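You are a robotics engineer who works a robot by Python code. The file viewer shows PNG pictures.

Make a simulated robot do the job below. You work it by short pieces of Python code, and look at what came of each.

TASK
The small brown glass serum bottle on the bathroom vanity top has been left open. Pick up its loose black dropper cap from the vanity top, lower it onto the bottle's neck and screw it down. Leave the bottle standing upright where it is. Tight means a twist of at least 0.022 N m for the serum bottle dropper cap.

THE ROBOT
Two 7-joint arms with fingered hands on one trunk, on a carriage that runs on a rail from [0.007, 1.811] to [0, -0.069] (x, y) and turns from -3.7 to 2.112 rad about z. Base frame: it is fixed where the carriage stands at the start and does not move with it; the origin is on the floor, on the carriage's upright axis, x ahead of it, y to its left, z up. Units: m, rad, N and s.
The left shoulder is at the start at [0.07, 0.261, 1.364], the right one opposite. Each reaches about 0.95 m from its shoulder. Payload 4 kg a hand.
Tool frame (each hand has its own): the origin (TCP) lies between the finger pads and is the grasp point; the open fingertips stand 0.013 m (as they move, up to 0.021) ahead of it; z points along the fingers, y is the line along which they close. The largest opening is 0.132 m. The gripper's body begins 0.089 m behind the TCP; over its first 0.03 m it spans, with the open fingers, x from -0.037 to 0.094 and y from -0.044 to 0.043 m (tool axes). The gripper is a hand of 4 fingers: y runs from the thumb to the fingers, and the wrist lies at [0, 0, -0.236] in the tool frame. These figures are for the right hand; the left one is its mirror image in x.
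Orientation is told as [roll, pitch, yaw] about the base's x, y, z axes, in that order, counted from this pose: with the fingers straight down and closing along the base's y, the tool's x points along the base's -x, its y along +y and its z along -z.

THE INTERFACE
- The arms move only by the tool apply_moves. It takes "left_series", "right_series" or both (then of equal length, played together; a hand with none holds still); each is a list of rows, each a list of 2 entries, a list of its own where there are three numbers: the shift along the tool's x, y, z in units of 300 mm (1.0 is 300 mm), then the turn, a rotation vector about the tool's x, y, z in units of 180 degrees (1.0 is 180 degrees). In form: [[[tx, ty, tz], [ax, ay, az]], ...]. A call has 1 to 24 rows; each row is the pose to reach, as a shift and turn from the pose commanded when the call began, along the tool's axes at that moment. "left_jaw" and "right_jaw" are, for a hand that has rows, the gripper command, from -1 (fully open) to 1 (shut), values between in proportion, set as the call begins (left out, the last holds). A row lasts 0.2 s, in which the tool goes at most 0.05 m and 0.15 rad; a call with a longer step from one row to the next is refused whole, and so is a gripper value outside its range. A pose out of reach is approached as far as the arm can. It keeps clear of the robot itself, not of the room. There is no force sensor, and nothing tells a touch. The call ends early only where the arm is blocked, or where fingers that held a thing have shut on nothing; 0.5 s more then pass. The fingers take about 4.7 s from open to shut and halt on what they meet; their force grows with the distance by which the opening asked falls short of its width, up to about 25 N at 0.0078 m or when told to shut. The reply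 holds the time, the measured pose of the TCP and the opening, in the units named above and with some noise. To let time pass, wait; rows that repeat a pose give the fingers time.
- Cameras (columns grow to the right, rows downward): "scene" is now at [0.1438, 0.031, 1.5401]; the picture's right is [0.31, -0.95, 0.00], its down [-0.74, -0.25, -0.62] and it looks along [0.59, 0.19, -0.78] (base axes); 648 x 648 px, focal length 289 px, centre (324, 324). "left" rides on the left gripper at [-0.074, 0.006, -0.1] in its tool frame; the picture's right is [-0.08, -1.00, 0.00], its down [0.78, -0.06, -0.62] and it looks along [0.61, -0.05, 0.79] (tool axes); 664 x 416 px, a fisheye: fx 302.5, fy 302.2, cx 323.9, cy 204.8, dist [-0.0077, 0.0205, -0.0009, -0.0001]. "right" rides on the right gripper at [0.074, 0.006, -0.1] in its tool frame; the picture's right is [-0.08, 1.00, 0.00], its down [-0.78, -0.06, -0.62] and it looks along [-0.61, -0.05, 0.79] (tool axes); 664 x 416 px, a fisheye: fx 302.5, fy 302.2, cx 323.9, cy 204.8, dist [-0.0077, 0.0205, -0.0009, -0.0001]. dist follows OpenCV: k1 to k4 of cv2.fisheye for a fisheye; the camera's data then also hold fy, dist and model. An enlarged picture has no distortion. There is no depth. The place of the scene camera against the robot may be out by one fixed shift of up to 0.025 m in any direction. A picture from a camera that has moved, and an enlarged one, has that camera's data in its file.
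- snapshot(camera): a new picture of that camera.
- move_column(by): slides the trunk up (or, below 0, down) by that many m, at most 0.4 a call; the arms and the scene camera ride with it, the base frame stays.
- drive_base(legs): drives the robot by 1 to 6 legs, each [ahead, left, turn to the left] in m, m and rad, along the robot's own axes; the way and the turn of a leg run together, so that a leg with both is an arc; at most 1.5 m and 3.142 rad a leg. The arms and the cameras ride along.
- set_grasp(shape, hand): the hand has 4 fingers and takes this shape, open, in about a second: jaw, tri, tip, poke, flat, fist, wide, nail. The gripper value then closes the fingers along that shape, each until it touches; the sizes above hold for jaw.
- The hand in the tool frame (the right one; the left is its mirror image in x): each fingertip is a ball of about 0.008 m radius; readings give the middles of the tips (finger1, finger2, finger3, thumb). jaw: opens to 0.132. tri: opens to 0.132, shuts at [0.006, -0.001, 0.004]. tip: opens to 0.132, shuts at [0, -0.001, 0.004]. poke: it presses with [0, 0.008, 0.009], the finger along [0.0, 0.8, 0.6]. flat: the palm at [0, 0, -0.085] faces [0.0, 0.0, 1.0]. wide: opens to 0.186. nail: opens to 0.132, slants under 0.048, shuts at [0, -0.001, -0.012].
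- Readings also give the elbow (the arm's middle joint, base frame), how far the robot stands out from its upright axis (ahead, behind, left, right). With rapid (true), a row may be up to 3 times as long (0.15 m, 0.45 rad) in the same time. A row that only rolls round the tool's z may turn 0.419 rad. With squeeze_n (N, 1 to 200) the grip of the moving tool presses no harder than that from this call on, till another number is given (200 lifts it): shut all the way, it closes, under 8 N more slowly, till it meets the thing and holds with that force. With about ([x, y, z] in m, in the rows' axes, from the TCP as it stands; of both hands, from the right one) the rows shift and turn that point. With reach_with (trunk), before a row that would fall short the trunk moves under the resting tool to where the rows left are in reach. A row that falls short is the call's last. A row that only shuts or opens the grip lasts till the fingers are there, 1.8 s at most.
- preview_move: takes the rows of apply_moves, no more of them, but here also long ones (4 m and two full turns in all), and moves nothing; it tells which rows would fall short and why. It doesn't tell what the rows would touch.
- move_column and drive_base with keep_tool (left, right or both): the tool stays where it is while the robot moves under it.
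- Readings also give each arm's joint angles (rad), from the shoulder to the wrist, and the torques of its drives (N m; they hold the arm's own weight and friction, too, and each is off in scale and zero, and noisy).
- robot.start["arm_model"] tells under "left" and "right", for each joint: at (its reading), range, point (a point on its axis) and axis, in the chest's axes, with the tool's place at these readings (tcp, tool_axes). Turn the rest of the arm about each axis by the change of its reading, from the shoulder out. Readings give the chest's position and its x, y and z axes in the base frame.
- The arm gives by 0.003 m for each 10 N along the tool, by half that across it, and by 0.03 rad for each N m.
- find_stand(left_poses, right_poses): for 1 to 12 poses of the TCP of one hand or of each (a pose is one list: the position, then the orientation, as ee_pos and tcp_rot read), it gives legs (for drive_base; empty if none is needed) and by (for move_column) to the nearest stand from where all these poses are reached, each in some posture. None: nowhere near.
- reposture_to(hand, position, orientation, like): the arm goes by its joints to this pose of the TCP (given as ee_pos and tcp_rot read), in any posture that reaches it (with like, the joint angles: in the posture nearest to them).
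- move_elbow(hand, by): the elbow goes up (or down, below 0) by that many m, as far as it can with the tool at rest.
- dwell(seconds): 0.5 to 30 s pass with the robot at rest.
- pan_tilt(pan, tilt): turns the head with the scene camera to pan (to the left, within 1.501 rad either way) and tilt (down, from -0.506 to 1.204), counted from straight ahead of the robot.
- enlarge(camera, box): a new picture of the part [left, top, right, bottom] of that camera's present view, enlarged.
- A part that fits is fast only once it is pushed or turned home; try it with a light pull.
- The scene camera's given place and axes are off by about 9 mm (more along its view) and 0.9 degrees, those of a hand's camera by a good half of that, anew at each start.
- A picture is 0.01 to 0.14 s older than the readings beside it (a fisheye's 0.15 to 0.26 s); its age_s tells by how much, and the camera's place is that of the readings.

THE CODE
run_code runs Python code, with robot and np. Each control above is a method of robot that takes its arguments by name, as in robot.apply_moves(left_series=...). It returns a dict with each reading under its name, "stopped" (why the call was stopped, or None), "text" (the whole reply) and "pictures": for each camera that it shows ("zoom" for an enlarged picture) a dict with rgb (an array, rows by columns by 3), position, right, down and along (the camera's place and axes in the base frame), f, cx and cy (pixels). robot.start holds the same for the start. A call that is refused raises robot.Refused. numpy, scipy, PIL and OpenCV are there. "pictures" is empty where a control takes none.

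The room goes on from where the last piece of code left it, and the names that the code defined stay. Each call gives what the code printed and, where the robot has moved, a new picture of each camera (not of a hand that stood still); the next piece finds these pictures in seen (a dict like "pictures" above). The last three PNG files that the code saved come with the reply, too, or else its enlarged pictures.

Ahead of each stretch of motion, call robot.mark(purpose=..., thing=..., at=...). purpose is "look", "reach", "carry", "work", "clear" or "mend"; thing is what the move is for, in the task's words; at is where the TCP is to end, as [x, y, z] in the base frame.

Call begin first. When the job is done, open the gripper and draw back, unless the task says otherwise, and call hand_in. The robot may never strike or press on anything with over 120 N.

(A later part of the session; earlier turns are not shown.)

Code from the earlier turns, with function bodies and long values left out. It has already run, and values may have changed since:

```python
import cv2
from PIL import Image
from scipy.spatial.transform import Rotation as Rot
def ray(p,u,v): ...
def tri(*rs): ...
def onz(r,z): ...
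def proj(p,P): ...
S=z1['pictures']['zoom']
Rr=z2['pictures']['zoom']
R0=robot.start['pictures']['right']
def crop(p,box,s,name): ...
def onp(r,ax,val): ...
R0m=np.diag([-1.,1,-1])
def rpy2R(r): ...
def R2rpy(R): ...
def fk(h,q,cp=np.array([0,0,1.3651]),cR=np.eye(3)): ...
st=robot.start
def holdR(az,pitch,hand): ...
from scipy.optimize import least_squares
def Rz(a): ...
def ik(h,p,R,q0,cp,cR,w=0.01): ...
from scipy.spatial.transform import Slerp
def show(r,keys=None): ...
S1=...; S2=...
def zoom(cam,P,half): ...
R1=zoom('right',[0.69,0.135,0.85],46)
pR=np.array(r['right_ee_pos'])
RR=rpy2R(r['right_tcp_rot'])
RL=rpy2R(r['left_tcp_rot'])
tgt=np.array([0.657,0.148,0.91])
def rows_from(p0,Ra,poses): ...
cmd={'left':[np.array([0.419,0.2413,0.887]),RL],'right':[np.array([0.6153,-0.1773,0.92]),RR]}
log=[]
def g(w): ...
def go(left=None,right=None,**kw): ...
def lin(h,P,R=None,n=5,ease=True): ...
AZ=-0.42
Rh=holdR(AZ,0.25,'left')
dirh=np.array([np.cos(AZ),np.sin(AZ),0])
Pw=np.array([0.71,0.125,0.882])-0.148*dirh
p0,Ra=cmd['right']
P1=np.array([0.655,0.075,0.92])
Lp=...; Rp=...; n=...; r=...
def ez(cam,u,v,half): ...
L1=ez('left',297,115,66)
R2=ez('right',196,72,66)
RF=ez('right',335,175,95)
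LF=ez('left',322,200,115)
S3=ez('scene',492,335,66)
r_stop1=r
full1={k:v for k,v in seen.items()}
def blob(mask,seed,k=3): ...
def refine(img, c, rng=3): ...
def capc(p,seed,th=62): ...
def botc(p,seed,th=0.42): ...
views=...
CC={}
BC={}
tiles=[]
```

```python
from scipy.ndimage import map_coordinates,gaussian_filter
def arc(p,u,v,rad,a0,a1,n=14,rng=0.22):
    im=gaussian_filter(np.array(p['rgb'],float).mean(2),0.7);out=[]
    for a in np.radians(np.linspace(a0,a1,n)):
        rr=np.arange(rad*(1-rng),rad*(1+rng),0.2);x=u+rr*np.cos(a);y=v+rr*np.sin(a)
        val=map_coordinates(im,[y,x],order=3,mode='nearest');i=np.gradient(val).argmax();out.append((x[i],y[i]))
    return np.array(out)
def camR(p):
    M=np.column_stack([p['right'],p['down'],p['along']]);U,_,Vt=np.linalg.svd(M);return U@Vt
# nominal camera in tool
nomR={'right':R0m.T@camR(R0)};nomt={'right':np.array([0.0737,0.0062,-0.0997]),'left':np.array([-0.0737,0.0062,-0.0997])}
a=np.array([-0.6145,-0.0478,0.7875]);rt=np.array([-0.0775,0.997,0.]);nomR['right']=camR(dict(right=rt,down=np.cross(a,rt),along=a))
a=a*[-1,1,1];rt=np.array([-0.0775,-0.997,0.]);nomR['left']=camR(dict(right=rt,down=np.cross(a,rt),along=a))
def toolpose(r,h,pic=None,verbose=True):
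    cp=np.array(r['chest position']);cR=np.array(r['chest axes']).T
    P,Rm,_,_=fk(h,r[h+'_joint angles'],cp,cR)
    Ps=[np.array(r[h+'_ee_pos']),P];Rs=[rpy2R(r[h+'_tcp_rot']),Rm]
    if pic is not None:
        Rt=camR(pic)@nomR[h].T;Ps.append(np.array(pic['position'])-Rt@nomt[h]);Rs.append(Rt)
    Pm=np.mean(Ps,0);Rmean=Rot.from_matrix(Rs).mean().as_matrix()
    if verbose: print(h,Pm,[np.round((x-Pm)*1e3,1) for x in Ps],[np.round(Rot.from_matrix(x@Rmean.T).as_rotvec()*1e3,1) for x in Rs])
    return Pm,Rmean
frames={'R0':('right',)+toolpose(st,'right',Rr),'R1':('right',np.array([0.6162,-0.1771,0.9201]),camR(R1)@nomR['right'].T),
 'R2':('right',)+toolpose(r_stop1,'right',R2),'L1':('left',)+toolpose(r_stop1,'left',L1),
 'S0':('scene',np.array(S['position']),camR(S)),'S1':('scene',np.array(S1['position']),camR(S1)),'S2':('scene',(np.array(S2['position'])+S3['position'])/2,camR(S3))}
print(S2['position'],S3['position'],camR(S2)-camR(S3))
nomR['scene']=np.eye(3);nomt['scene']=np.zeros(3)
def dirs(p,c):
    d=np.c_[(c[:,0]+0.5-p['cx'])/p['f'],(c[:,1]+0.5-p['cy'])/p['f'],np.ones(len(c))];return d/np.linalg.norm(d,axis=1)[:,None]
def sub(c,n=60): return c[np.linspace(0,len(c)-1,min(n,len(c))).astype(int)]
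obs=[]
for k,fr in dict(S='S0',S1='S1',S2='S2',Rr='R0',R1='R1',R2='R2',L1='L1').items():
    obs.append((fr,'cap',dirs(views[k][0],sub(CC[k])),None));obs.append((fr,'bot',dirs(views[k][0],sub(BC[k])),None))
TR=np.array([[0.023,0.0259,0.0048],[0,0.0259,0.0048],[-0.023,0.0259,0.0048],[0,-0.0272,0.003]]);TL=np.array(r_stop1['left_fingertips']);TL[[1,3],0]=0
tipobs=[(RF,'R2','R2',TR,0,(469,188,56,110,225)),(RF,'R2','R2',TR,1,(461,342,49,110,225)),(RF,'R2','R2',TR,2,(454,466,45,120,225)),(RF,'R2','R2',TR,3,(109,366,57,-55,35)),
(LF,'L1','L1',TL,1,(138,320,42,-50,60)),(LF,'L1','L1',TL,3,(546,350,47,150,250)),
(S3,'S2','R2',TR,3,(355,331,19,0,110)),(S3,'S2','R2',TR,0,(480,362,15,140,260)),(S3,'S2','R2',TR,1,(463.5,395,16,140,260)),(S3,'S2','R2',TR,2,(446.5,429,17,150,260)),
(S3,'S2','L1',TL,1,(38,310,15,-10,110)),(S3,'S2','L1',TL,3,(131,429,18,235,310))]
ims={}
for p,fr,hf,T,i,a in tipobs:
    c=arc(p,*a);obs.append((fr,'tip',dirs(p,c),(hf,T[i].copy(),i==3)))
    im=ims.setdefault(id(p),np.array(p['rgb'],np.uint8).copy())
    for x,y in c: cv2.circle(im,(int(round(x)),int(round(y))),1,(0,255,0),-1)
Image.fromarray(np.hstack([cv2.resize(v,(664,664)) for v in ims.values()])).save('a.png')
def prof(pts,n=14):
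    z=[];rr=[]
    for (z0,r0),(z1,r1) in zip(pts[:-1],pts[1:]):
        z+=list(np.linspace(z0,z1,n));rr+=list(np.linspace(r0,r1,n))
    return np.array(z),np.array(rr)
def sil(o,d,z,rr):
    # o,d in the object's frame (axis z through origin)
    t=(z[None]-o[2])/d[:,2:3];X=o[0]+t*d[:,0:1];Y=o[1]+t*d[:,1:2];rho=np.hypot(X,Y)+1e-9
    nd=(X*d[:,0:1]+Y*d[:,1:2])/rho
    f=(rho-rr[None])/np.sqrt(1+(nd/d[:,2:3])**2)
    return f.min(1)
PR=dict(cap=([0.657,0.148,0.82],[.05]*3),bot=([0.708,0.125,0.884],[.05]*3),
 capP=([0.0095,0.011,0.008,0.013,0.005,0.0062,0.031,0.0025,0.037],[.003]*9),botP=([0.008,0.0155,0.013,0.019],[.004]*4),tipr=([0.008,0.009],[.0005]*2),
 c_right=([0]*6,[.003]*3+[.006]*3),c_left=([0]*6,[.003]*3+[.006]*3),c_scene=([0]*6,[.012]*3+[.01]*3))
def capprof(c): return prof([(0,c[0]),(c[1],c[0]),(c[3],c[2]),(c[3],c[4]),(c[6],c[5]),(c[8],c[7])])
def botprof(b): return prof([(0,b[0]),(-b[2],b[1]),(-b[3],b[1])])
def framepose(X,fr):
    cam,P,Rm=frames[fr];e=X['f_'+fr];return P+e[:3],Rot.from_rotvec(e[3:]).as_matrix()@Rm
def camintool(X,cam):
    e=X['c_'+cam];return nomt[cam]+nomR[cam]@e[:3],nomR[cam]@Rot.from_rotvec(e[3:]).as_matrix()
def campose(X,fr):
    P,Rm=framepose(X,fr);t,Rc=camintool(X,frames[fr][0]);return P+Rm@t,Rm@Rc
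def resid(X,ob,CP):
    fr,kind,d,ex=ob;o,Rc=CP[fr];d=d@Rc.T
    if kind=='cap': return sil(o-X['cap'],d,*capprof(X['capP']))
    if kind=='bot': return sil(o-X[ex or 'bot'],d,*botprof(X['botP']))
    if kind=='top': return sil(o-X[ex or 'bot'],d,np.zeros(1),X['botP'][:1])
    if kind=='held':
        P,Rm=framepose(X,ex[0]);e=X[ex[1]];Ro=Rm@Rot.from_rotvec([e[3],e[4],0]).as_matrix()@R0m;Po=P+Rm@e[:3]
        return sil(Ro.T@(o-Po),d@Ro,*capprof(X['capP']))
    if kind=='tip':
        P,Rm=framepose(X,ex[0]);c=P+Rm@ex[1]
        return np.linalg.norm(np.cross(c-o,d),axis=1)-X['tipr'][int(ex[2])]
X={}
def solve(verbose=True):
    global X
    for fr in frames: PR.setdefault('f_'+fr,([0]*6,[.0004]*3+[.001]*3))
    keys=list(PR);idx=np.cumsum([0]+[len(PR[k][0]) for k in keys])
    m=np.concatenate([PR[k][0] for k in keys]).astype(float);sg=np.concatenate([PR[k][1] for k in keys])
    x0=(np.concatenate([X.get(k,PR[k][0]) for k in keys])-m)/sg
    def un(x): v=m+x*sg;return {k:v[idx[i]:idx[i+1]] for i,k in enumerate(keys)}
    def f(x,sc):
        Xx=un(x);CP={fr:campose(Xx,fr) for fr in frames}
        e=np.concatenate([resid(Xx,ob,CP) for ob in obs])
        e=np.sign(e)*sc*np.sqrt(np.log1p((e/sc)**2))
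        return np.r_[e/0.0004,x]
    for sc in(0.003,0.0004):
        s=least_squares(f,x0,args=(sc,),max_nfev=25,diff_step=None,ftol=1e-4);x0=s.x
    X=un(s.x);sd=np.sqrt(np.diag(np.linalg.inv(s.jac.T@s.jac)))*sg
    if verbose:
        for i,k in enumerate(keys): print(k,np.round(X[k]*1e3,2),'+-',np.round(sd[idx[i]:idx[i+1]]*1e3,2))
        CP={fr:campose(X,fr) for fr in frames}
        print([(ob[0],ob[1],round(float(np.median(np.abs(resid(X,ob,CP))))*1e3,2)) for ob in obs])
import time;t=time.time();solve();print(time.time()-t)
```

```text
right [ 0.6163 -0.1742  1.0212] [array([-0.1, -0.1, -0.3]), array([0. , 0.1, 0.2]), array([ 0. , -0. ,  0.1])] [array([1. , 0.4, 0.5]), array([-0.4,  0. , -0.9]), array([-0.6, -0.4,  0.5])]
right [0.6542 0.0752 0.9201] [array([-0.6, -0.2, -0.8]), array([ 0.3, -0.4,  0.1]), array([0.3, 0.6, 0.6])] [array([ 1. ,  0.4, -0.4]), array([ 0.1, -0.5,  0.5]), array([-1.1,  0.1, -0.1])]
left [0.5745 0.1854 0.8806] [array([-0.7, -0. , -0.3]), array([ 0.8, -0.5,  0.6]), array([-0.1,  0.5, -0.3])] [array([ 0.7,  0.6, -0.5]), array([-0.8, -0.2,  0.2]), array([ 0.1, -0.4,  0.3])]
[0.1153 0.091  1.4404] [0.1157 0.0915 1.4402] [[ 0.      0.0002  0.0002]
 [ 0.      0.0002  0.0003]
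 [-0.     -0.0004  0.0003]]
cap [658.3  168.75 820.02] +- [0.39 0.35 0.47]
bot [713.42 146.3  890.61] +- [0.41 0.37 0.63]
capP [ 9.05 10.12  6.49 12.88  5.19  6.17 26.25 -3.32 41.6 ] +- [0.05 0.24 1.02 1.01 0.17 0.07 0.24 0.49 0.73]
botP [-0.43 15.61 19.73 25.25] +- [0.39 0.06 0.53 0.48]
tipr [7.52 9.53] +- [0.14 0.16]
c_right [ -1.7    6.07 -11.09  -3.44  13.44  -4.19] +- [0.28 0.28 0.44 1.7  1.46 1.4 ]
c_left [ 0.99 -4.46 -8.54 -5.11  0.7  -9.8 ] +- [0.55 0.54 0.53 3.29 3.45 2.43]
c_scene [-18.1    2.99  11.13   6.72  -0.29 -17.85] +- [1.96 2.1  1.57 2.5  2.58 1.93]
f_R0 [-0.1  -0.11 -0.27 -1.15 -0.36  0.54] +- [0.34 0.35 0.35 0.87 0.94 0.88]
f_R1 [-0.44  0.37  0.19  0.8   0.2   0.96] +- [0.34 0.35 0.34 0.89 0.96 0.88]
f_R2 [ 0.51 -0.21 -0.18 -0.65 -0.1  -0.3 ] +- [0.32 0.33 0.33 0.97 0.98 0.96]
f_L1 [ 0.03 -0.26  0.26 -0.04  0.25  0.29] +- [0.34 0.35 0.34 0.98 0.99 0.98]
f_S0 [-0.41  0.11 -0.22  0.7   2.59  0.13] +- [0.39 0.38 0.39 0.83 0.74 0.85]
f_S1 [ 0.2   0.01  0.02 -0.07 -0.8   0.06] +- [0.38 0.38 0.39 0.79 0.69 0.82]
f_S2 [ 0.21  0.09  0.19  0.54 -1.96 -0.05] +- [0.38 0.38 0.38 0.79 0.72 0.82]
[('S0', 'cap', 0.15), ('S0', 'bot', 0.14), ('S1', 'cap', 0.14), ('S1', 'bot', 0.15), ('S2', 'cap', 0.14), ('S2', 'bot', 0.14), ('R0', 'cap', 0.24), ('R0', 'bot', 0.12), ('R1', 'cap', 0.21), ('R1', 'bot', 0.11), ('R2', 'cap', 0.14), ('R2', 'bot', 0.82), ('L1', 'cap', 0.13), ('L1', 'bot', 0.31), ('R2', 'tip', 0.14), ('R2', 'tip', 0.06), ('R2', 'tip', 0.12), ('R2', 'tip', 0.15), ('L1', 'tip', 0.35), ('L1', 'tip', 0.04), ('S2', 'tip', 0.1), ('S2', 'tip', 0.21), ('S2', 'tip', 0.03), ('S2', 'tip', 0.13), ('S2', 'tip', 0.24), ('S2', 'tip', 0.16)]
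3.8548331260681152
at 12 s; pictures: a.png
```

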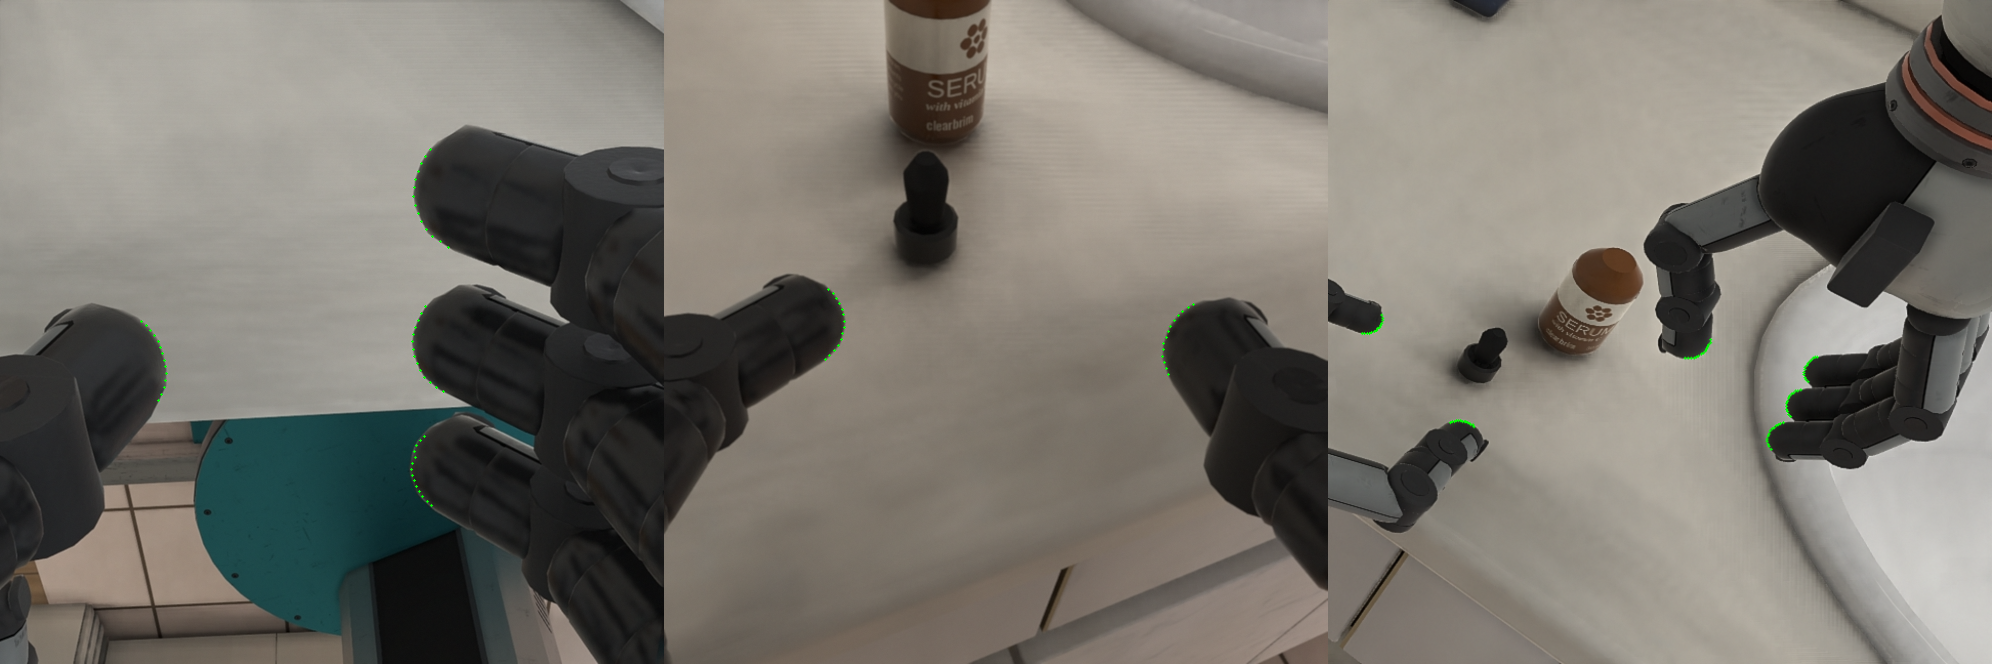

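```python
BC['R2']=botc(R2,(330,280),0.14);BC['L1']=botc(L1,(360,150),0.3)
def ring(p,cu,cv_,a,b,ang,rng=3,n=28):
    im=gaussian_filter(np.array(p['rgb'],float),(0.8,0.8,0));out=[];ca,sa=np.cos(np.radians(ang)),np.sin(np.radians(ang));M=np.array([[ca,-sa],[sa,ca]])
    for t in np.linspace(0,2*np.pi,n,endpoint=False):
        c=np.array([cu,cv_])+M@[a*np.cos(t),b*np.sin(t)];nn=M@[np.cos(t)/a,np.sin(t)/b];nn/=np.linalg.norm(nn)
        ss=np.arange(-rng,rng,0.2);q=c+ss[:,None]*nn
        gr=sum(np.gradient(map_coordinates(im[...,k],[q[:,1],q[:,0]],order=3))**2 for k in range(3));out.append(q[gr.argmax()])
    return np.array(out)
TC={'L1':ring(L1,362,86,46,23,0),'R2':ring(R2,299,297,70,55,58,5),'R1':ring(R1,321,442,37,15,-17),'Rr':ring(Rr,306,492.5,32,16,-28),'S':ring(S,352.7,239.5,15.5,12,0,2),'S1':ring(S1,405,261,17.5,14,35,2),'S2':ring(S2,416,256,19.5,14,25,2)}
obs=[o for o in obs if o[1]!='bot']
fm=dict(S='S0',S1='S1',S2='S2',Rr='R0',R1='R1',R2='R2',L1='L1')
for k,fr in fm.items():
    obs.append((fr,'bot',dirs(views[k][0],sub(BC[k])),None));obs.append((fr,'top',dirs(views[k][0],TC[k]),None))
PR['capP']=([0.009,0.010,0.0078,0.012,0.005,0.0062,0.026,0.0025,0.033],[.001,.002,.001,.002,.001,.001,.003,.0007,.003]);PR['botP']=([0.0076,0.0155,0.010,0.016],[.001,.002,.003,.003])
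for c in('c_right','c_left'): PR[c]=([0]*6,[.003,.003,.006]+[.006]*3)
X['capP']=np.array(PR['capP'][0]);X['botP']=np.array(PR['botP'][0]);X['bot'][2]=0.881
solve()
def pj(p,fr,P):
    o,Rc=campose(X,fr);c=(np.atleast_2d(P)-o)@Rc;return c[:,:2]/c[:,2:]*p['f']+[p['cx']-0.5,p['cy']-0.5]
def circ(c,r,Ro=np.eye(3),n=40):
    t=np.linspace(0,2*np.pi,n);return np.array(c)+np.c_[r*np.cos(t),r*np.sin(t),0*t]@Ro.T
def capcircs(P,Ro=np.eye(3)):
    c=X['capP'];return [circ(P+Ro[:,2]*z,r,Ro) for z,r in[(0,c[0]),(c[1],c[0]),(c[3],c[2]),(c[6],c[5]),(c[8],c[7])]]
def botcircs(P):
    b=X['botP'];return [circ(P+[0,0,z],r) for z,r in[(0,b[0]),(-b[2],b[1]),(-b[3],b[1]),(X['cap'][2]-P[2],b[1])]]
def overlay(p,fr,cs,size=640,pts=None,box=None):
    a=np.vstack([pj(p,fr,c) for c in cs]);lo=np.floor(a.min(0)-12);sz=int((a.max(0)+12-lo).max())
    if box is not None: lo=np.array(box[:2]);sz=box[2]
    im=np.array(Image.fromarray(np.array(p['rgb'],np.uint8)).crop((int(lo[0]),int(lo[1]),int(lo[0]+sz),int(lo[1]+sz))).resize((size,size),Image.BICUBIC))
    im=(255*(im/255.)**0.7).astype(np.uint8)
    for q,col in((a,(0,255,0)),(pts,(255,0,0))):
        if q is not None:
            for x,y in (q-lo+0.5)*size/sz-0.5: cv2.circle(im,(int(round(x)),int(round(y))),1,col,-1)
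    return im
T=[overlay(views[k][0],fm[k],capcircs(X['cap'])+botcircs(X['bot']),pts=TC[k]) for k in('S2','R1','R2','L1')]
Image.fromarray(np.vstack([np.hstack(T[:2]),np.hstack(T[2:])])).save('a.png')
```

```text
cap [658.87 169.58 819.83] +- [0.39 0.36 0.46]
bot [714.15 147.68 881.06] +- [0.41 0.38 0.4 ]
capP [ 9.08 10.3   7.79 11.86  5.02  6.23 25.94  2.37 32.7 ] +- [0.05 0.25 0.7  0.71 0.19 0.07 0.25 0.29 0.39]
botP [ 8.01 15.67  9.96 15.46] +- [0.04 0.06 0.15 0.09]
tipr [7.36 9.52] +- [0.14 0.16]
c_right [ -1.43   4.84 -11.75 -11.54  12.26  -3.64] +- [0.28 0.27 0.44 1.53 1.46 1.4 ]
c_left [  1.84  -3.49  -9.47   0.17  -5.96 -19.44] +- [0.56 0.53 0.55 3.16 3.45 2.33]
c_scene [-14.45  10.66   7.69  14.26  -6.34 -27.22] +- [1.94 2.07 1.51 2.46 2.56 1.95]
f_R0 [-0.61  0.08 -0.03 -0.72 -0.11  2.02] +- [0.34 0.35 0.35 0.87 0.94 0.88]
f_R1 [-0.63  0.27  0.38  1.03  0.19  1.48] +- [0.34 0.35 0.34 0.88 0.95 0.87]
f_R2 [ 1.22 -0.03 -0.36 -0.09  0.46 -2.22] +- [0.32 0.33 0.33 0.97 0.98 0.96]
f_L1 [ 0.04 -0.41  0.02 -0.13  0.15  0.69] +- [0.34 0.35 0.34 0.98 0.99 0.98]
f_S0 [-0.18  0.04 -0.13  0.58  1.39 -0.33] +- [0.39 0.38 0.39 0.82 0.74 0.84]
f_S1 [ 0.09 -0.01 -0.05 -0.79 -0.17  0.65] +- [0.38 0.38 0.38 0.78 0.69 0.81]
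f_S2 [ 0.07  0.06  0.16  0.9  -1.52 -0.07] +- [0.38 0.38 0.38 0.79 0.71 0.81]
[('S0', 'cap', 0.16), ('S1', 'cap', 0.15), ('S2', 'cap', 0.14), ('R0', 'cap', 0.29), ('R1', 'cap', 0.2), ('R2', 'cap', 0.3), ('L1', 'cap', 0.12), ('R2', 'tip', 0.18), ('R2', 'tip', 0.1), ('R2', 'tip', 0.15), ('R2', 'tip', 0.26), ('L1', 'tip', 0.66), ('L1', 'tip', 0.08), ('S2', 'tip', 0.12), ('S2', 'tip', 0.64), ('S2', 'tip', 0.14), ('S2', 'tip', 0.23), ('S2', 'tip', 0.13), ('S2', 'tip', 0.31), ('S0', 'bot', 0.12), ('S0', 'top', 0.08), ('S1', 'bot', 0.1), ('S1', 'top', 0.08), ('S2', 'bot', 0.13), ('S2', 'top', 0.15), ('R0', 'bot', 0.07), ('R0', 'top', 0.04), ('R1', 'bot', 0.09), ('R1', 'top', 0.03), ('R2', 'bot', 0.47), ('R2', 'top', 0.67), ('L1', 'bot', 0.12), ('L1', 'top', 0.06)]
at 12 s; pictures: a.png
```

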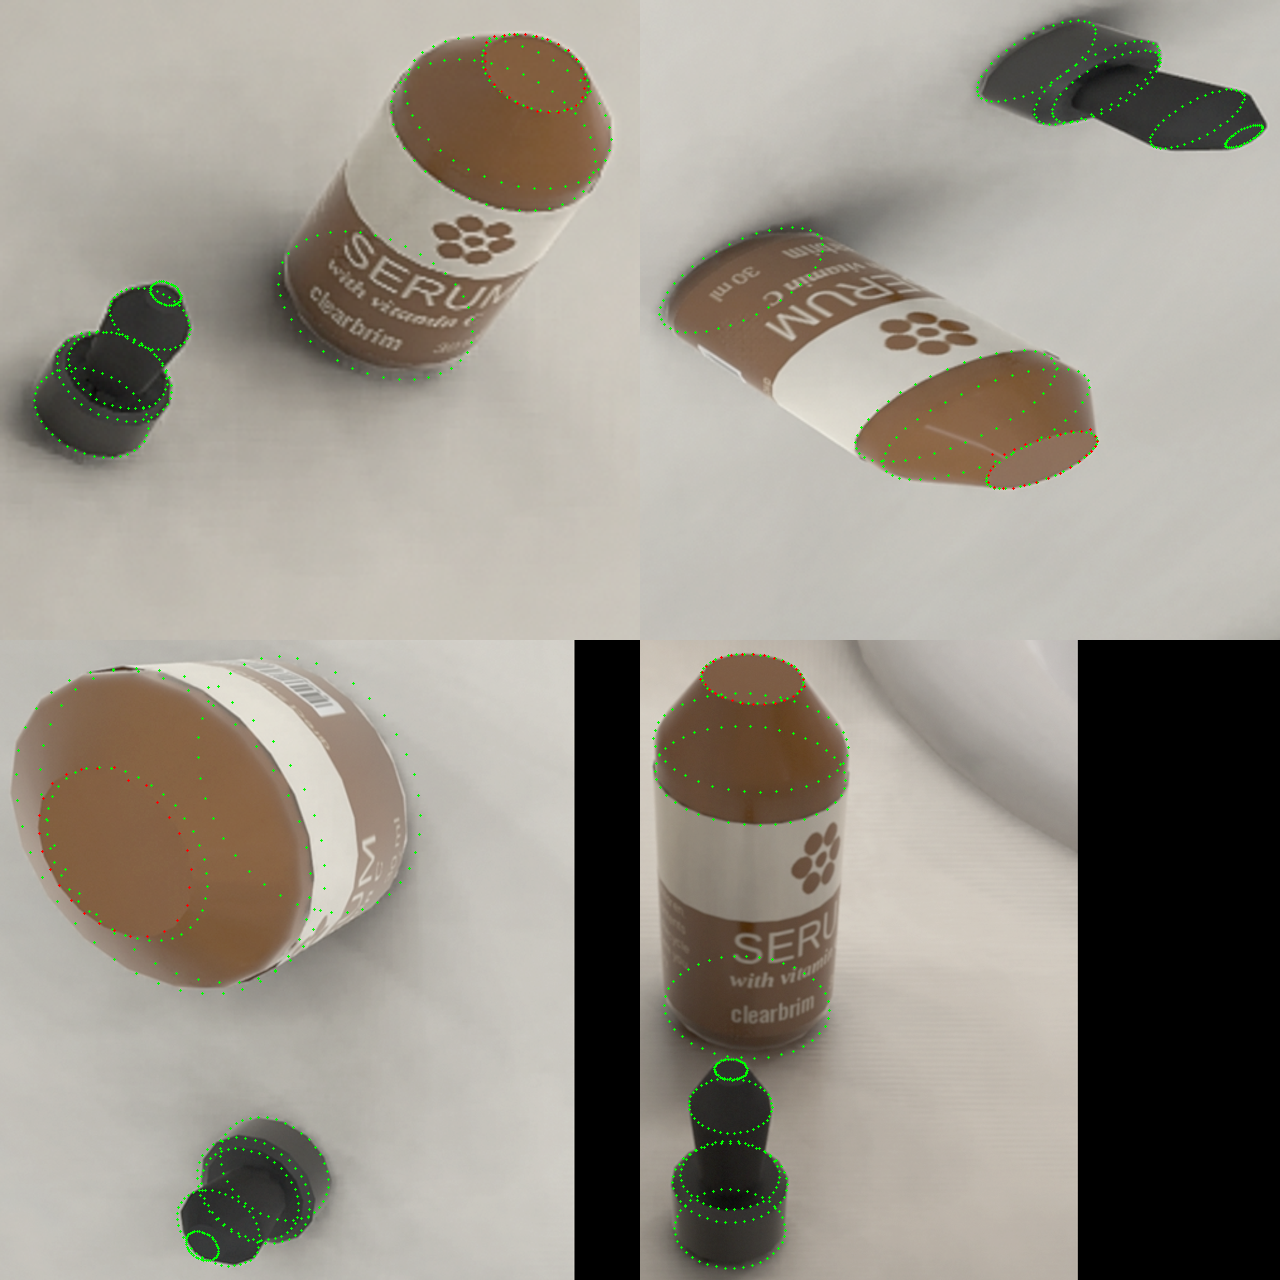

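```python
_resid0=resid
def resid(X,ob,CP):
    fr,kind,d,ex=ob;k=X.get('fs',np.zeros(3))[['right','left','scene'].index(frames[fr][0])]
    d=d*[1,1,1+k];d=d/np.linalg.norm(d,axis=1)[:,None]
    return _resid0(X,(fr,kind,d,ex),CP)
PR['fs']=([0,0,0],[0.03]*3)
solve()
Xf=dict(X)
PR['fs']=([0,0,0],[0.0001]*3);X['fs']=np.zeros(3)
for fr in frames: PR['f_'+fr]=([0]*6,[.002]*3+[.006]*3)
solve()
```

```text
cap [658.52 170.03 819.97] +- [0.4  0.36 0.49]
bot [713.51 147.88 881.57] +- [0.43 0.38 0.46]
capP [ 9.07 10.3   7.76 11.73  4.99  6.23 26.04  2.65 32.38] +- [0.05 0.24 0.72 0.69 0.19 0.07 0.25 0.25 0.34]
botP [ 7.98 15.6   9.94 15.49] +- [0.04 0.06 0.16 0.09]
tipr [7.3  9.55] +- [0.15 0.16]
c_right [ -0.67   4.49  -7.61 -14.78   8.2   -5.31] +- [0.29 0.26 0.63 1.54 1.51 1.43]
c_left [  1.62  -4.13  -6.37  -4.43  -4.96 -16.17] +- [0.57 0.59 1.91 3.73 3.6  2.38]
c_scene [-14.6    9.89  -1.    13.94  -6.8  -25.17] +- [2.01 2.16 3.63 2.59 2.63 1.94]
f_R0 [-0.28 -0.07 -0.58 -1.79 -0.25  0.91] +- [0.35 0.35 0.36 0.88 0.93 0.89]
f_R1 [-0.65  0.34  0.45  1.31  0.24  1.47] +- [0.34 0.35 0.34 0.88 0.95 0.87]
f_R2 [ 0.9  -0.28  0.16 -0.69  0.45 -1.16] +- [0.33 0.34 0.34 0.98 0.98 0.98]
f_L1 [ 0.08 -0.1  -0.03  0.    0.23  0.55] +- [0.34 0.35 0.35 0.98 0.99 0.98]
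f_S0 [-0.25 -0.01 -0.15  0.43  1.81 -0.6 ] +- [0.39 0.38 0.39 0.83 0.74 0.84]
f_S1 [ 0.14  0.01 -0.03 -0.71 -0.44  0.57] +- [0.38 0.38 0.39 0.79 0.69 0.81]
f_S2 [ 0.06  0.12  0.17  1.14 -1.54  0.26] +- [0.38 0.38 0.39 0.79 0.72 0.81]
fs [-28.52 -21.36  10.17] +- [ 3.11 11.09  4.91]
[('S0', 'cap', 0.18), ('S1', 'cap', 0.18), ('S2', 'cap', 0.15), ('R0', 'cap', 0.17), ('R1', 'cap', 0.15), ('R2', 'cap', 0.11), ('L1', 'cap', 0.16), ('R2', 'tip', 0.14), ('R2', 'tip', 0.09), ('R2', 'tip', 0.19), ('R2', 'tip', 0.34), ('L1', 'tip', 0.6), ('L1', 'tip', 0.05), ('S2', 'tip', 0.19), ('S2', 'tip', 0.63), ('S2', 'tip', 0.1), ('S2', 'tip', 0.24), ('S2', 'tip', 0.17), ('S2', 'tip', 0.35), ('S0', 'bot', 0.11), ('S0', 'top', 0.08), ('S1', 'bot', 0.12), ('S1', 'top', 0.09), ('S2', 'bot', 0.16), ('S2', 'top', 0.17), ('R0', 'bot', 0.11), ('R0', 'top', 0.08), ('R1', 'bot', 0.12), ('R1', 'top', 0.09), ('R2', 'bot', 0.4), ('R2', 'top', 0.26), ('L1', 'bot', 0.1), ('L1', 'top', 0.07)]
cap [660.61 167.02 819.18] +- [1.26 1.29 1.43]
bot [715.08 144.68 879.9 ] +- [1.3  1.28 1.29]
capP [ 9.   10.1   7.71 11.71  5.02  6.17 25.98  1.38 33.88] +- [0.06 0.26 0.66 0.7  0.19 0.07 0.26 0.21 0.35]
botP [ 7.89 15.5  10.14 15.32] +- [0.05 0.09 0.17 0.11]
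tipr [7.76 9.6 ] +- [0.2  0.22]
c_right [ 0.27  5.09 -9.51 -8.79 -1.75  4.7 ] +- [0.46 0.47 0.69 3.16 3.03 2.94]
c_left [ 1.29 -4.46 -7.9  -3.57 -0.81 -6.85] +- [0.68 0.67 0.66 4.67 4.52 3.2 ]
c_scene [-11.96   3.65  17.75   6.92  -1.74 -14.67] +- [3.27 3.5  3.23 4.58 4.52 4.44]
f_R0 [-1.03  1.81  0.14 -1.21 -3.23 11.72] +- [1.54 1.34 1.45 4.12 4.   4.1 ]
f_R1 [-2.06  1.62  0.39  4.62 -0.65  7.51] +- [1.54 1.27 1.44 4.22 4.01 4.34]
f_R2 [  0.94  -1.59  -0.12  -7.27   5.2  -20.23] +- [1.23 1.15 1.21 4.05 4.23 4.07]
f_L1 [ 1.93 -2.4   0.05  3.61  5.28  7.13] +- [1.27 1.31 1.22 4.31 4.62 4.47]
f_S0 [-0.09  0.65  0.16  2.12  2.24  1.87] +- [1.76 1.87 1.69 3.7  3.75 3.66]
f_S1 [ 1.39  0.45 -0.53 -2.41 -1.6   2.11] +- [1.71 1.86 1.69 3.63 3.72 3.61]
f_S2 [-1.09 -0.6  -0.08  1.24 -5.08  0.56] +- [1.68 1.81 1.67 3.62 3.7  3.57]
fs [-0. -0.  0.] +- [0.1 0.1 0.1]
[('S0', 'cap', 0.13), ('S1', 'cap', 0.16), ('S2', 'cap', 0.13), ('R0', 'cap', 0.21), ('R1', 'cap', 0.18), ('R2', 'cap', 0.16), ('L1', 'cap', 0.2), ('R2', 'tip', 0.2), ('R2', 'tip', 0.03), ('R2', 'tip', 0.17), ('R2', 'tip', 0.25), ('L1', 'tip', 0.18), ('L1', 'tip', 0.06), ('S2', 'tip', 0.12), ('S2', 'tip', 0.82), ('S2', 'tip', 0.15), ('S2', 'tip', 0.35), ('S2', 'tip', 0.36), ('S2', 'tip', 0.05), ('S0', 'bot', 0.11), ('S0', 'top', 0.06), ('S1', 'bot', 0.1), ('S1', 'top', 0.06), ('S2', 'bot', 0.13), ('S2', 'top', 0.15), ('R0', 'bot', 0.08), ('R0', 'top', 0.06), ('R1', 'bot', 0.09), ('R1', 'top', 0.02), ('R2', 'bot', 0.21), ('R2', 'top', 0.16), ('L1', 'bot', 0.11), ('L1', 'top', 0.06)]
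at 12 s; pictures: none, as the robot has not moved
```

```python
def gray(p): return cv2.cvtColor(np.array(p['rgb'],np.uint8),cv2.COLOR_RGB2GRAY).astype(np.float32)
time.sleep(1.0)
for cam,box in(('right',(0,150,120,270)),('left',(30,180,220,370))):
    now=robot.snapshot(camera=cam)['pictures'][cam]
    for nm,p in(('reply',r_stop1['pictures'].get(cam)),('seen',full1[cam])):
        if p is None: continue
        sl=np.s_[box[0]:box[1],box[2]:box[3]]
        print(cam,nm,p['age_s'],now['age_s'],p['position'],now['position'],cv2.phaseCorrelate(gray(p)[sl],gray(now)[sl]))
RW=robot.enlarge(camera='right',box=[124,5,524,405])['pictures']['zoom']
LW=robot.enlarge(camera='left',box=[124,5,524,405])['pictures']['zoom']
print(RW['f'],LW['f'])
# undistort the start picture of the left camera (floor tiles)
def undist(p,f,size):
    K=np.array([[p['f'],0,p['cx']],[0,p['fy'],p['cy']],[0,0,1.]]);Kn=np.array([[f,0,size[0]/2],[0,f,size[1]/2],[0,0,1.]])
    m1,m2=cv2.fisheye.initUndistortRectifyMap(K,np.array(p['dist'],float),np.eye(3),Kn,size,cv2.CV_32FC1)
    return cv2.remap(np.array(p['rgb'],np.uint8),m1,m2,cv2.INTER_CUBIC)
Image.fromarray(np.hstack([LW['rgb'],RW['rgb']])).save('a.png')
```

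```text
right seen 0.196 0.196 [0.7289 0.0743 1.0201] [0.7289 0.0743 1.0201] ((0.022164455050017295, 0.01936611986286607), 0.9484621921115451)
left seen 0.228 0.228 [0.5053 0.2233 0.9763] [0.5053 0.2233 0.9763] ((0.0383827092697544, -5.413949790522565e-05), 0.997672447458903)
351.4 351.4
at 12 s; pictures: a.png
```

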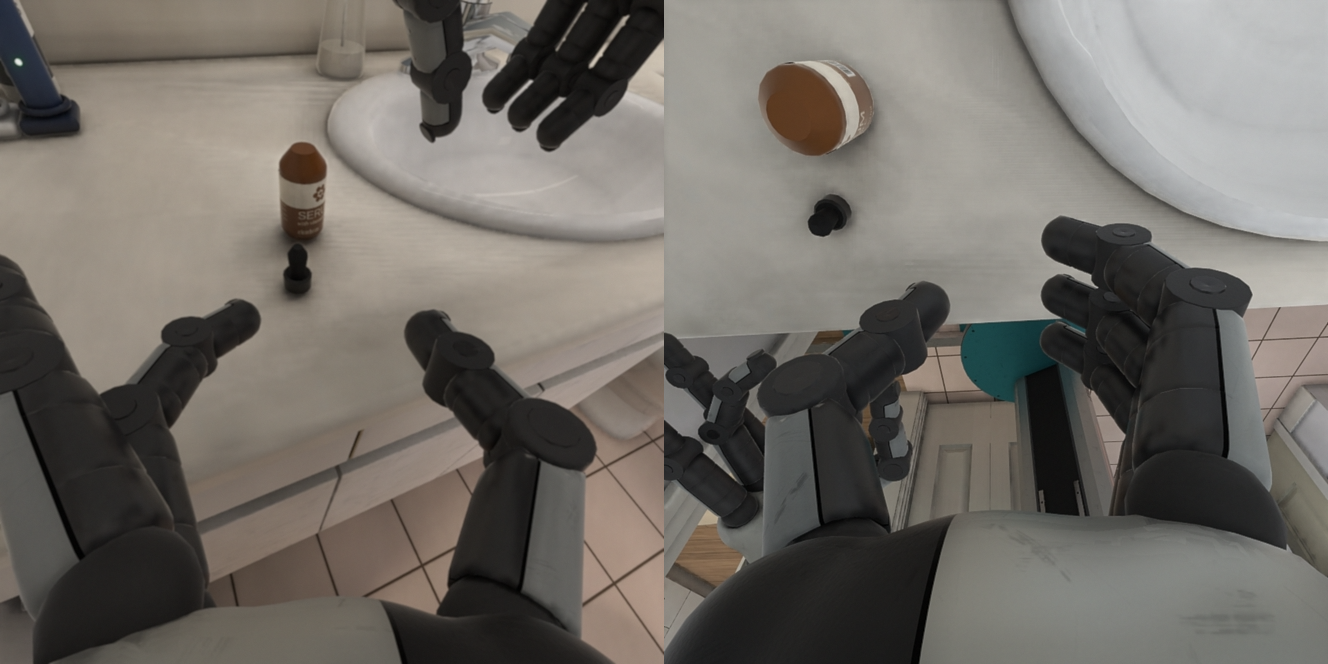

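```python
r_stop1b=robot.dwell(seconds=0.5);show(r_stop1b)
for cam,box in(('right',(0,150,120,270)),('left',(30,180,220,370))):
    now=robot.snapshot(camera=cam)['pictures'][cam];sl=np.s_[box[0]:box[1],box[2]:box[3]]
    print(cam,now['position'],cv2.phaseCorrelate(gray(full1[cam])[sl],gray(now)[sl]))
L1=ez('left',297,115,66);R2=ez('right',196,72,66);RF=ez('right',335,175,95);LF=ez('left',322,200,115);S3=ez('scene',492,335,66);LR=ez('left',450,70,70)
Image.fromarray(np.hstack([L1['rgb'],R2['rgb'],LR['rgb']])).save('a.png')
```

```text
t 12.3 stopped None
left [0.5737, 0.1853, 0.8802] [0.009, -1.321, -0.426] w 0.0556 q [0.391, 0.283, -1.079, 1.628, -0.087, -0.302, 2.152] elb [0.053, 0.4009, 0.9345]
   tips [[-0.0223, 0.1029, -0.0117], [-0.0002, 0.0343, 0.0049], [0.0229, 0.1031, -0.0124], [-0.0005, -0.0388, 0.0037]] tau [13.85, -3.18, 3.27, 7.25, -1.03, 0.59, 0.09]
right [0.6536, 0.0747, 0.9195] [0.002, -0.003, -3.088] w 0.0361 q [1.21, 0.595, -1.25, 1.292, -1.885, 1.599, -0.525] elb [0.5339, -0.2331, 1.1588]
   tips [[0.0228, 0.0261, 0.0047], [-0.0001, 0.0257, 0.0046], [-0.0227, 0.0258, 0.0052], [0.0001, -0.027, 0.0025]] tau [15.96, 3.8, 8.79, 2.13, 0.66, 0.17, 0.14]
[0.0022, -0.0002, 0.453] [0.0005, -0.0001, 1.2641]
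right [0.7287 0.0744 1.0198] ((9.604790168582298, -7.48122112716554), 0.47154589165581595)
left [0.5052 0.2231 0.9762] ((-1.0271951638783747, 4.626826441696764), 1.0089304640028212)
at 12 s; pictures: scene, a.png
```

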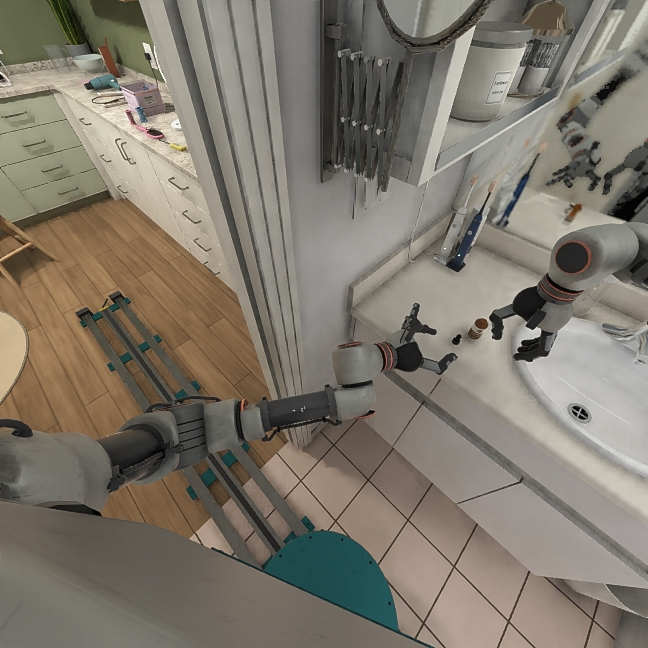

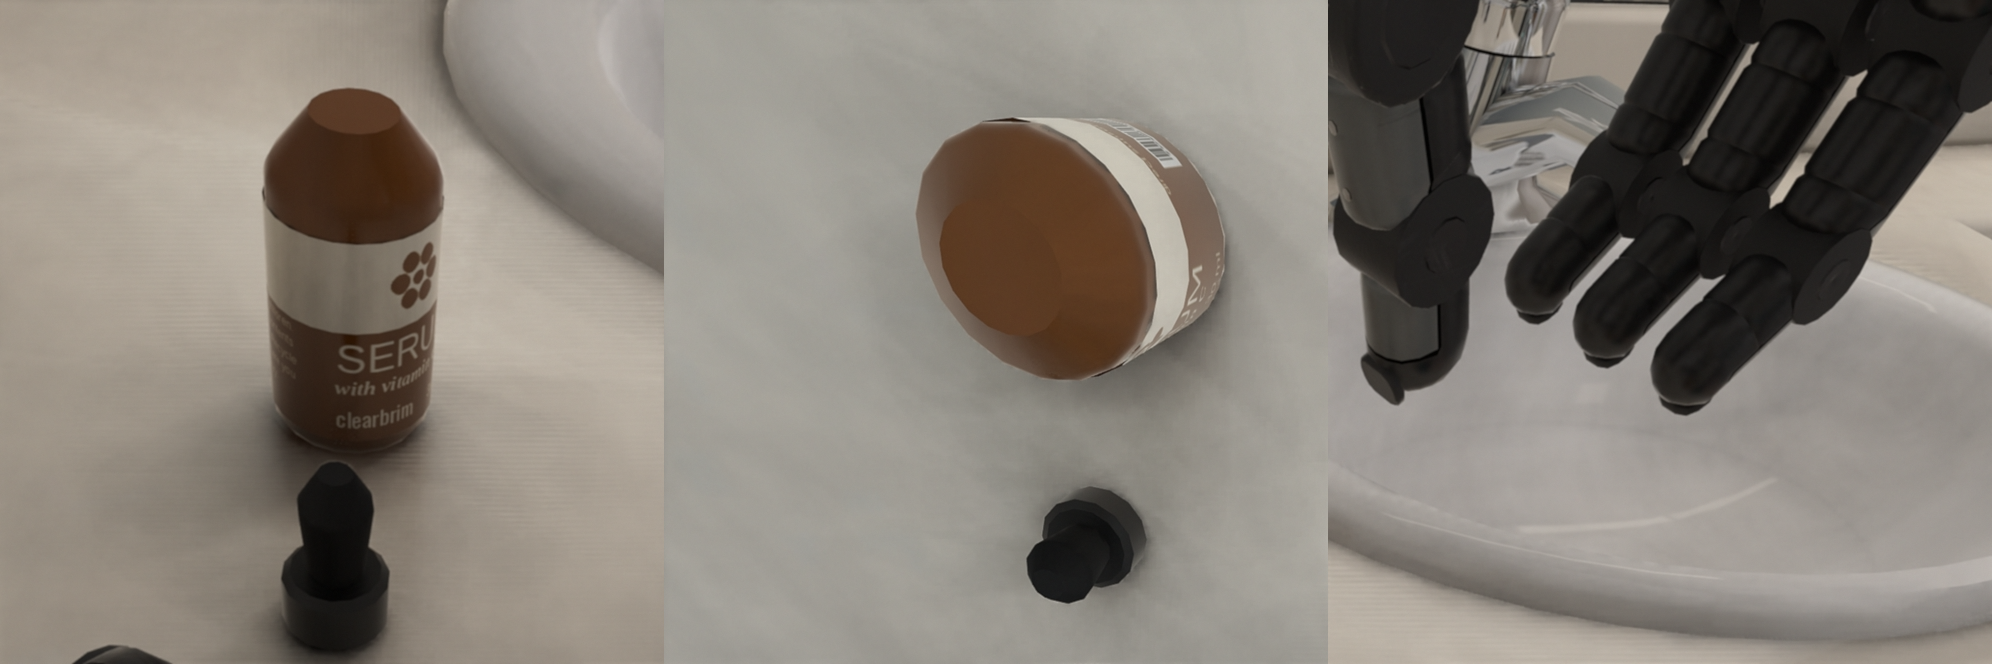

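```python
views['R2']=(R2,'right',(400,565),(360,250));views['L1']=(L1,'left',(335,540),(352,175));views['S3']=(S3,'scene',(158,340),(270,275))
CC['R2']=capc(R2,(400,565),82);CC['L1']=capc(L1,(335,540),48);CC['S3']=capc(S3,(158,340),62)
BC['R2']=botc(R2,(360,250),0.14);BC['L1']=botc(L1,(352,175),0.3);BC['S3']=botc(S3,(270,275),0.3)
TC['L1']=ring(L1,354.5,111,46.5,23,0);TC['R2']=ring(R2,336,266,72,56,60,5);TC['S3']=ring(S3,284,255,16.5,12,30,2)
frames['R2']=('right',)+toolpose(r_stop1b,'right',R2);frames['L1']=('left',)+toolpose(r_stop1b,'left',L1);frames['S3']=('scene',np.array(S3['position']),camR(S3))
fm['S3']='S3'
for fr in frames: PR['f_'+fr]=([0]*6,[.0004]*3+[.001]*3);X['f_'+fr]=np.zeros(6)
PR['f_R1']=([0]*6,[.0005,.0005,.005]+[.0015]*3);PR['f_S2']=([0]*6,[.0005,.0005,.002]+[.001]*3);PR['f_S1']=([0]*6,[.001]*3+[.001,.001,.003])
obs=[]
for k,fr in fm.items():
    obs+=[(fr,'cap',dirs(views[k][0],sub(CC[k])),None),(fr,'bot',dirs(views[k][0],sub(BC[k])),None),(fr,'top',dirs(views[k][0],TC[k]),None)]
tipobs=[(RF,'R2','R2',TR,0,(469,188,56,110,225)),(RF,'R2','R2',TR,1,(461,342,49,110,225)),(RF,'R2','R2',TR,2,(454,466,45,120,225)),(RF,'R2','R2',TR,3,(109,366,57,-55,35)),
(LF,'L1','L1',TL,1,(138,320,42,-50,60)),(LF,'L1','L1',TL,3,(546,350,47,150,250)),
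(S3,'S3','R2',TR,3,(355,331,19,0,110)),(S3,'S3','R2',TR,0,(480,362,15,140,260)),(S3,'S3','R2',TR,1,(463.5,395,16,140,260)),(S3,'S3','R2',TR,2,(446.5,429,17,150,260)),
(S3,'S3','L1',TL,1,(38,310,15,-10,110)),(S3,'S3','L1',TL,3,(131,429,18,235,310)),
(LR,'L1','R2',TR,0,(211,281,34,140,200)),(LR,'L1','R2',TR,1,(281,323,35,140,200)),(LR,'L1','R2',TR,2,(361,369,38,140,200)),
(LR,'L1','R2',TR,0,(211,281,34,35,60)),(LR,'L1','R2',TR,1,(281,323,35,35,60)),(LR,'L1','R2',TR,2,(361,369,38,35,60)),(LR,'L1','R2',TR,3,(85,342,49,30,90))]
ims={}
for p,fr,hf,T,i,a in tipobs:
    c=arc(p,*a,n=max(4,int((a[4]-a[3])/9)));obs.append((fr,'tip',dirs(p,c),(hf,T[i].copy(),i==3)))
    im=ims.setdefault(id(p),np.array(p['rgb'],np.uint8).copy())
    for x,y in c: cv2.circle(im,(int(round(x)),int(round(y))),1,(0,255,0),-1)
v=[cv2.resize(v,(664,664)) for v in ims.values()]
Image.fromarray(np.vstack([np.hstack(v[:2]),np.hstack(v[2:])])).save('b.png')
X['capP']=np.array(PR['capP'][0])
solve()
T=[overlay(views[k][0],fm[k],capcircs(X['cap'])+botcircs(X['bot']),pts=TC[k]) for k in('S3','R1','R2','L1')]
Image.fromarray(np.vstack([np.hstack(T[:2]),np.hstack(T[2:])])).save('a.png')
```

```text
right [0.6537 0.0754 0.92  ] [array([-0.1, -0.7, -0.5]), array([-0.5, -0.2,  0. ]), array([0.6, 0.8, 0.4])] [array([ 1.1, -0.8, -0.8]), array([-1.1,  0.4, -0.1]), array([0. , 0.4, 0.9])]
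left [0.5745 0.1854 0.8804] [array([-0.8, -0.1, -0.2]), array([ 0.9, -0.3,  0.4]), array([-0.1,  0.4, -0.3])] [array([ 0.1, -0.6,  0.8]), array([ 0.3,  0.8, -0.3]), array([-0.3, -0.2, -0.4])]
cap [659.61 168.4  816.01] +- [0.4  0.32 0.44]
bot [714.69 145.6  877.22] +- [0.41 0.33 0.39]
capP [ 9.15  9.99  7.69 11.74  5.    6.39 13.    3.99 55.05] +- [0.05 0.25 0.87 0.9  1.   0.13 0.4  0.31 0.5 ]
botP [ 7.94 15.88 10.76 15.26] +- [0.04 0.06 0.15 0.09]
tipr [7.72 9.48] +- [0.1  0.12]
c_right [ -0.95   6.34 -10.4   -2.15   7.09  -8.78] +- [0.24 0.26 0.4  1.47 1.46 1.5 ]
c_left [ 0.01 -3.33 -8.01  6.03  8.77 -2.81] +- [0.45 0.48 0.52 3.02 2.79 1.91]
c_scene [-16.57  -7.88  13.86  -6.31  -1.03 -10.34] +- [1.65 1.92 1.32 2.31 2.11 1.83]
f_R0 [ 0.16 -0.07 -0.31 -0.84 -0.51 -0.32] +- [0.35 0.36 0.37 0.94 0.95 0.89]
f_R1 [-0.14  0.11 -0.1   1.28  1.04 -0.21] +- [0.42 0.41 0.72 1.43 1.37 1.19]
f_R2 [-0.32 -0.19  0.15 -0.31  0.1   1.34] +- [0.31 0.31 0.33 0.96 0.98 0.94]
f_L1 [ 0.27 -0.07  0.17 -0.31 -0.01  0.09] +- [0.33 0.34 0.34 0.98 0.99 0.97]
f_S0 [-0.52  0.09 -0.2   0.42  2.96  0.49] +- [0.39 0.38 0.39 0.82 0.73 0.84]
f_S1 [ 0.63  0.24  0.55  0.3  -0.74 -0.44] +- [0.8  0.84 0.82 0.84 0.8  1.39]
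f_S2 [ 0.19  0.02  1.28  0.34 -0.63 -0.28] +- [0.47 0.45 1.08 0.79 0.85 0.81]
fs [ 0.01  0.   -0.  ] +- [0.1 0.1 0.1]
f_S3 [ 0.28  0.12  0.06  0.2  -1.46 -0.08] +- [0.38 0.37 0.38 0.76 0.71 0.79]
[('S0', 'cap', 0.27), ('S0', 'bot', 0.1), ('S0', 'top', 0.08), ('S1', 'cap', 0.26), ('S1', 'bot', 0.09), ('S1', 'top', 0.06), ('S2', 'cap', 0.28), ('S2', 'bot', 0.1), ('S2', 'top', 0.08), ('R0', 'cap', 0.4), ('R0', 'bot', 0.08), ('R0', 'top', 0.05), ('R1', 'cap', 0.37), ('R1', 'bot', 0.12), ('R1', 'top', 0.04), ('R2', 'cap', 0.18), ('R2', 'bot', 0.16), ('R2', 'top', 0.09), ('L1', 'cap', 1.6), ('L1', 'bot', 0.07), ('L1', 'top', 0.04), ('S3', 'cap', 0.19), ('S3', 'bot', 0.07), ('S3', 'top', 0.05), ('R2', 'tip', 0.21), ('R2', 'tip', 0.05), ('R2', 'tip', 0.1), ('R2', 'tip', 0.09), ('L1', 'tip', 0.04), ('L1', 'tip', 0.09), ('S3', 'tip', 0.06), ('S3', 'tip', 0.05), ('S3', 'tip', 0.08), ('S3', 'tip', 0.12), ('S3', 'tip', 0.05), ('S3', 'tip', 0.11), ('L1', 'tip', 0.02), ('L1', 'tip', 0.05), ('L1', 'tip', 0.06), ('L1', 'tip', 0.5), ('L1', 'tip', 0.4), ('L1', 'tip', 0.27), ('L1', 'tip', 0.04)]
at 12 s; pictures: b.png, a.png
```

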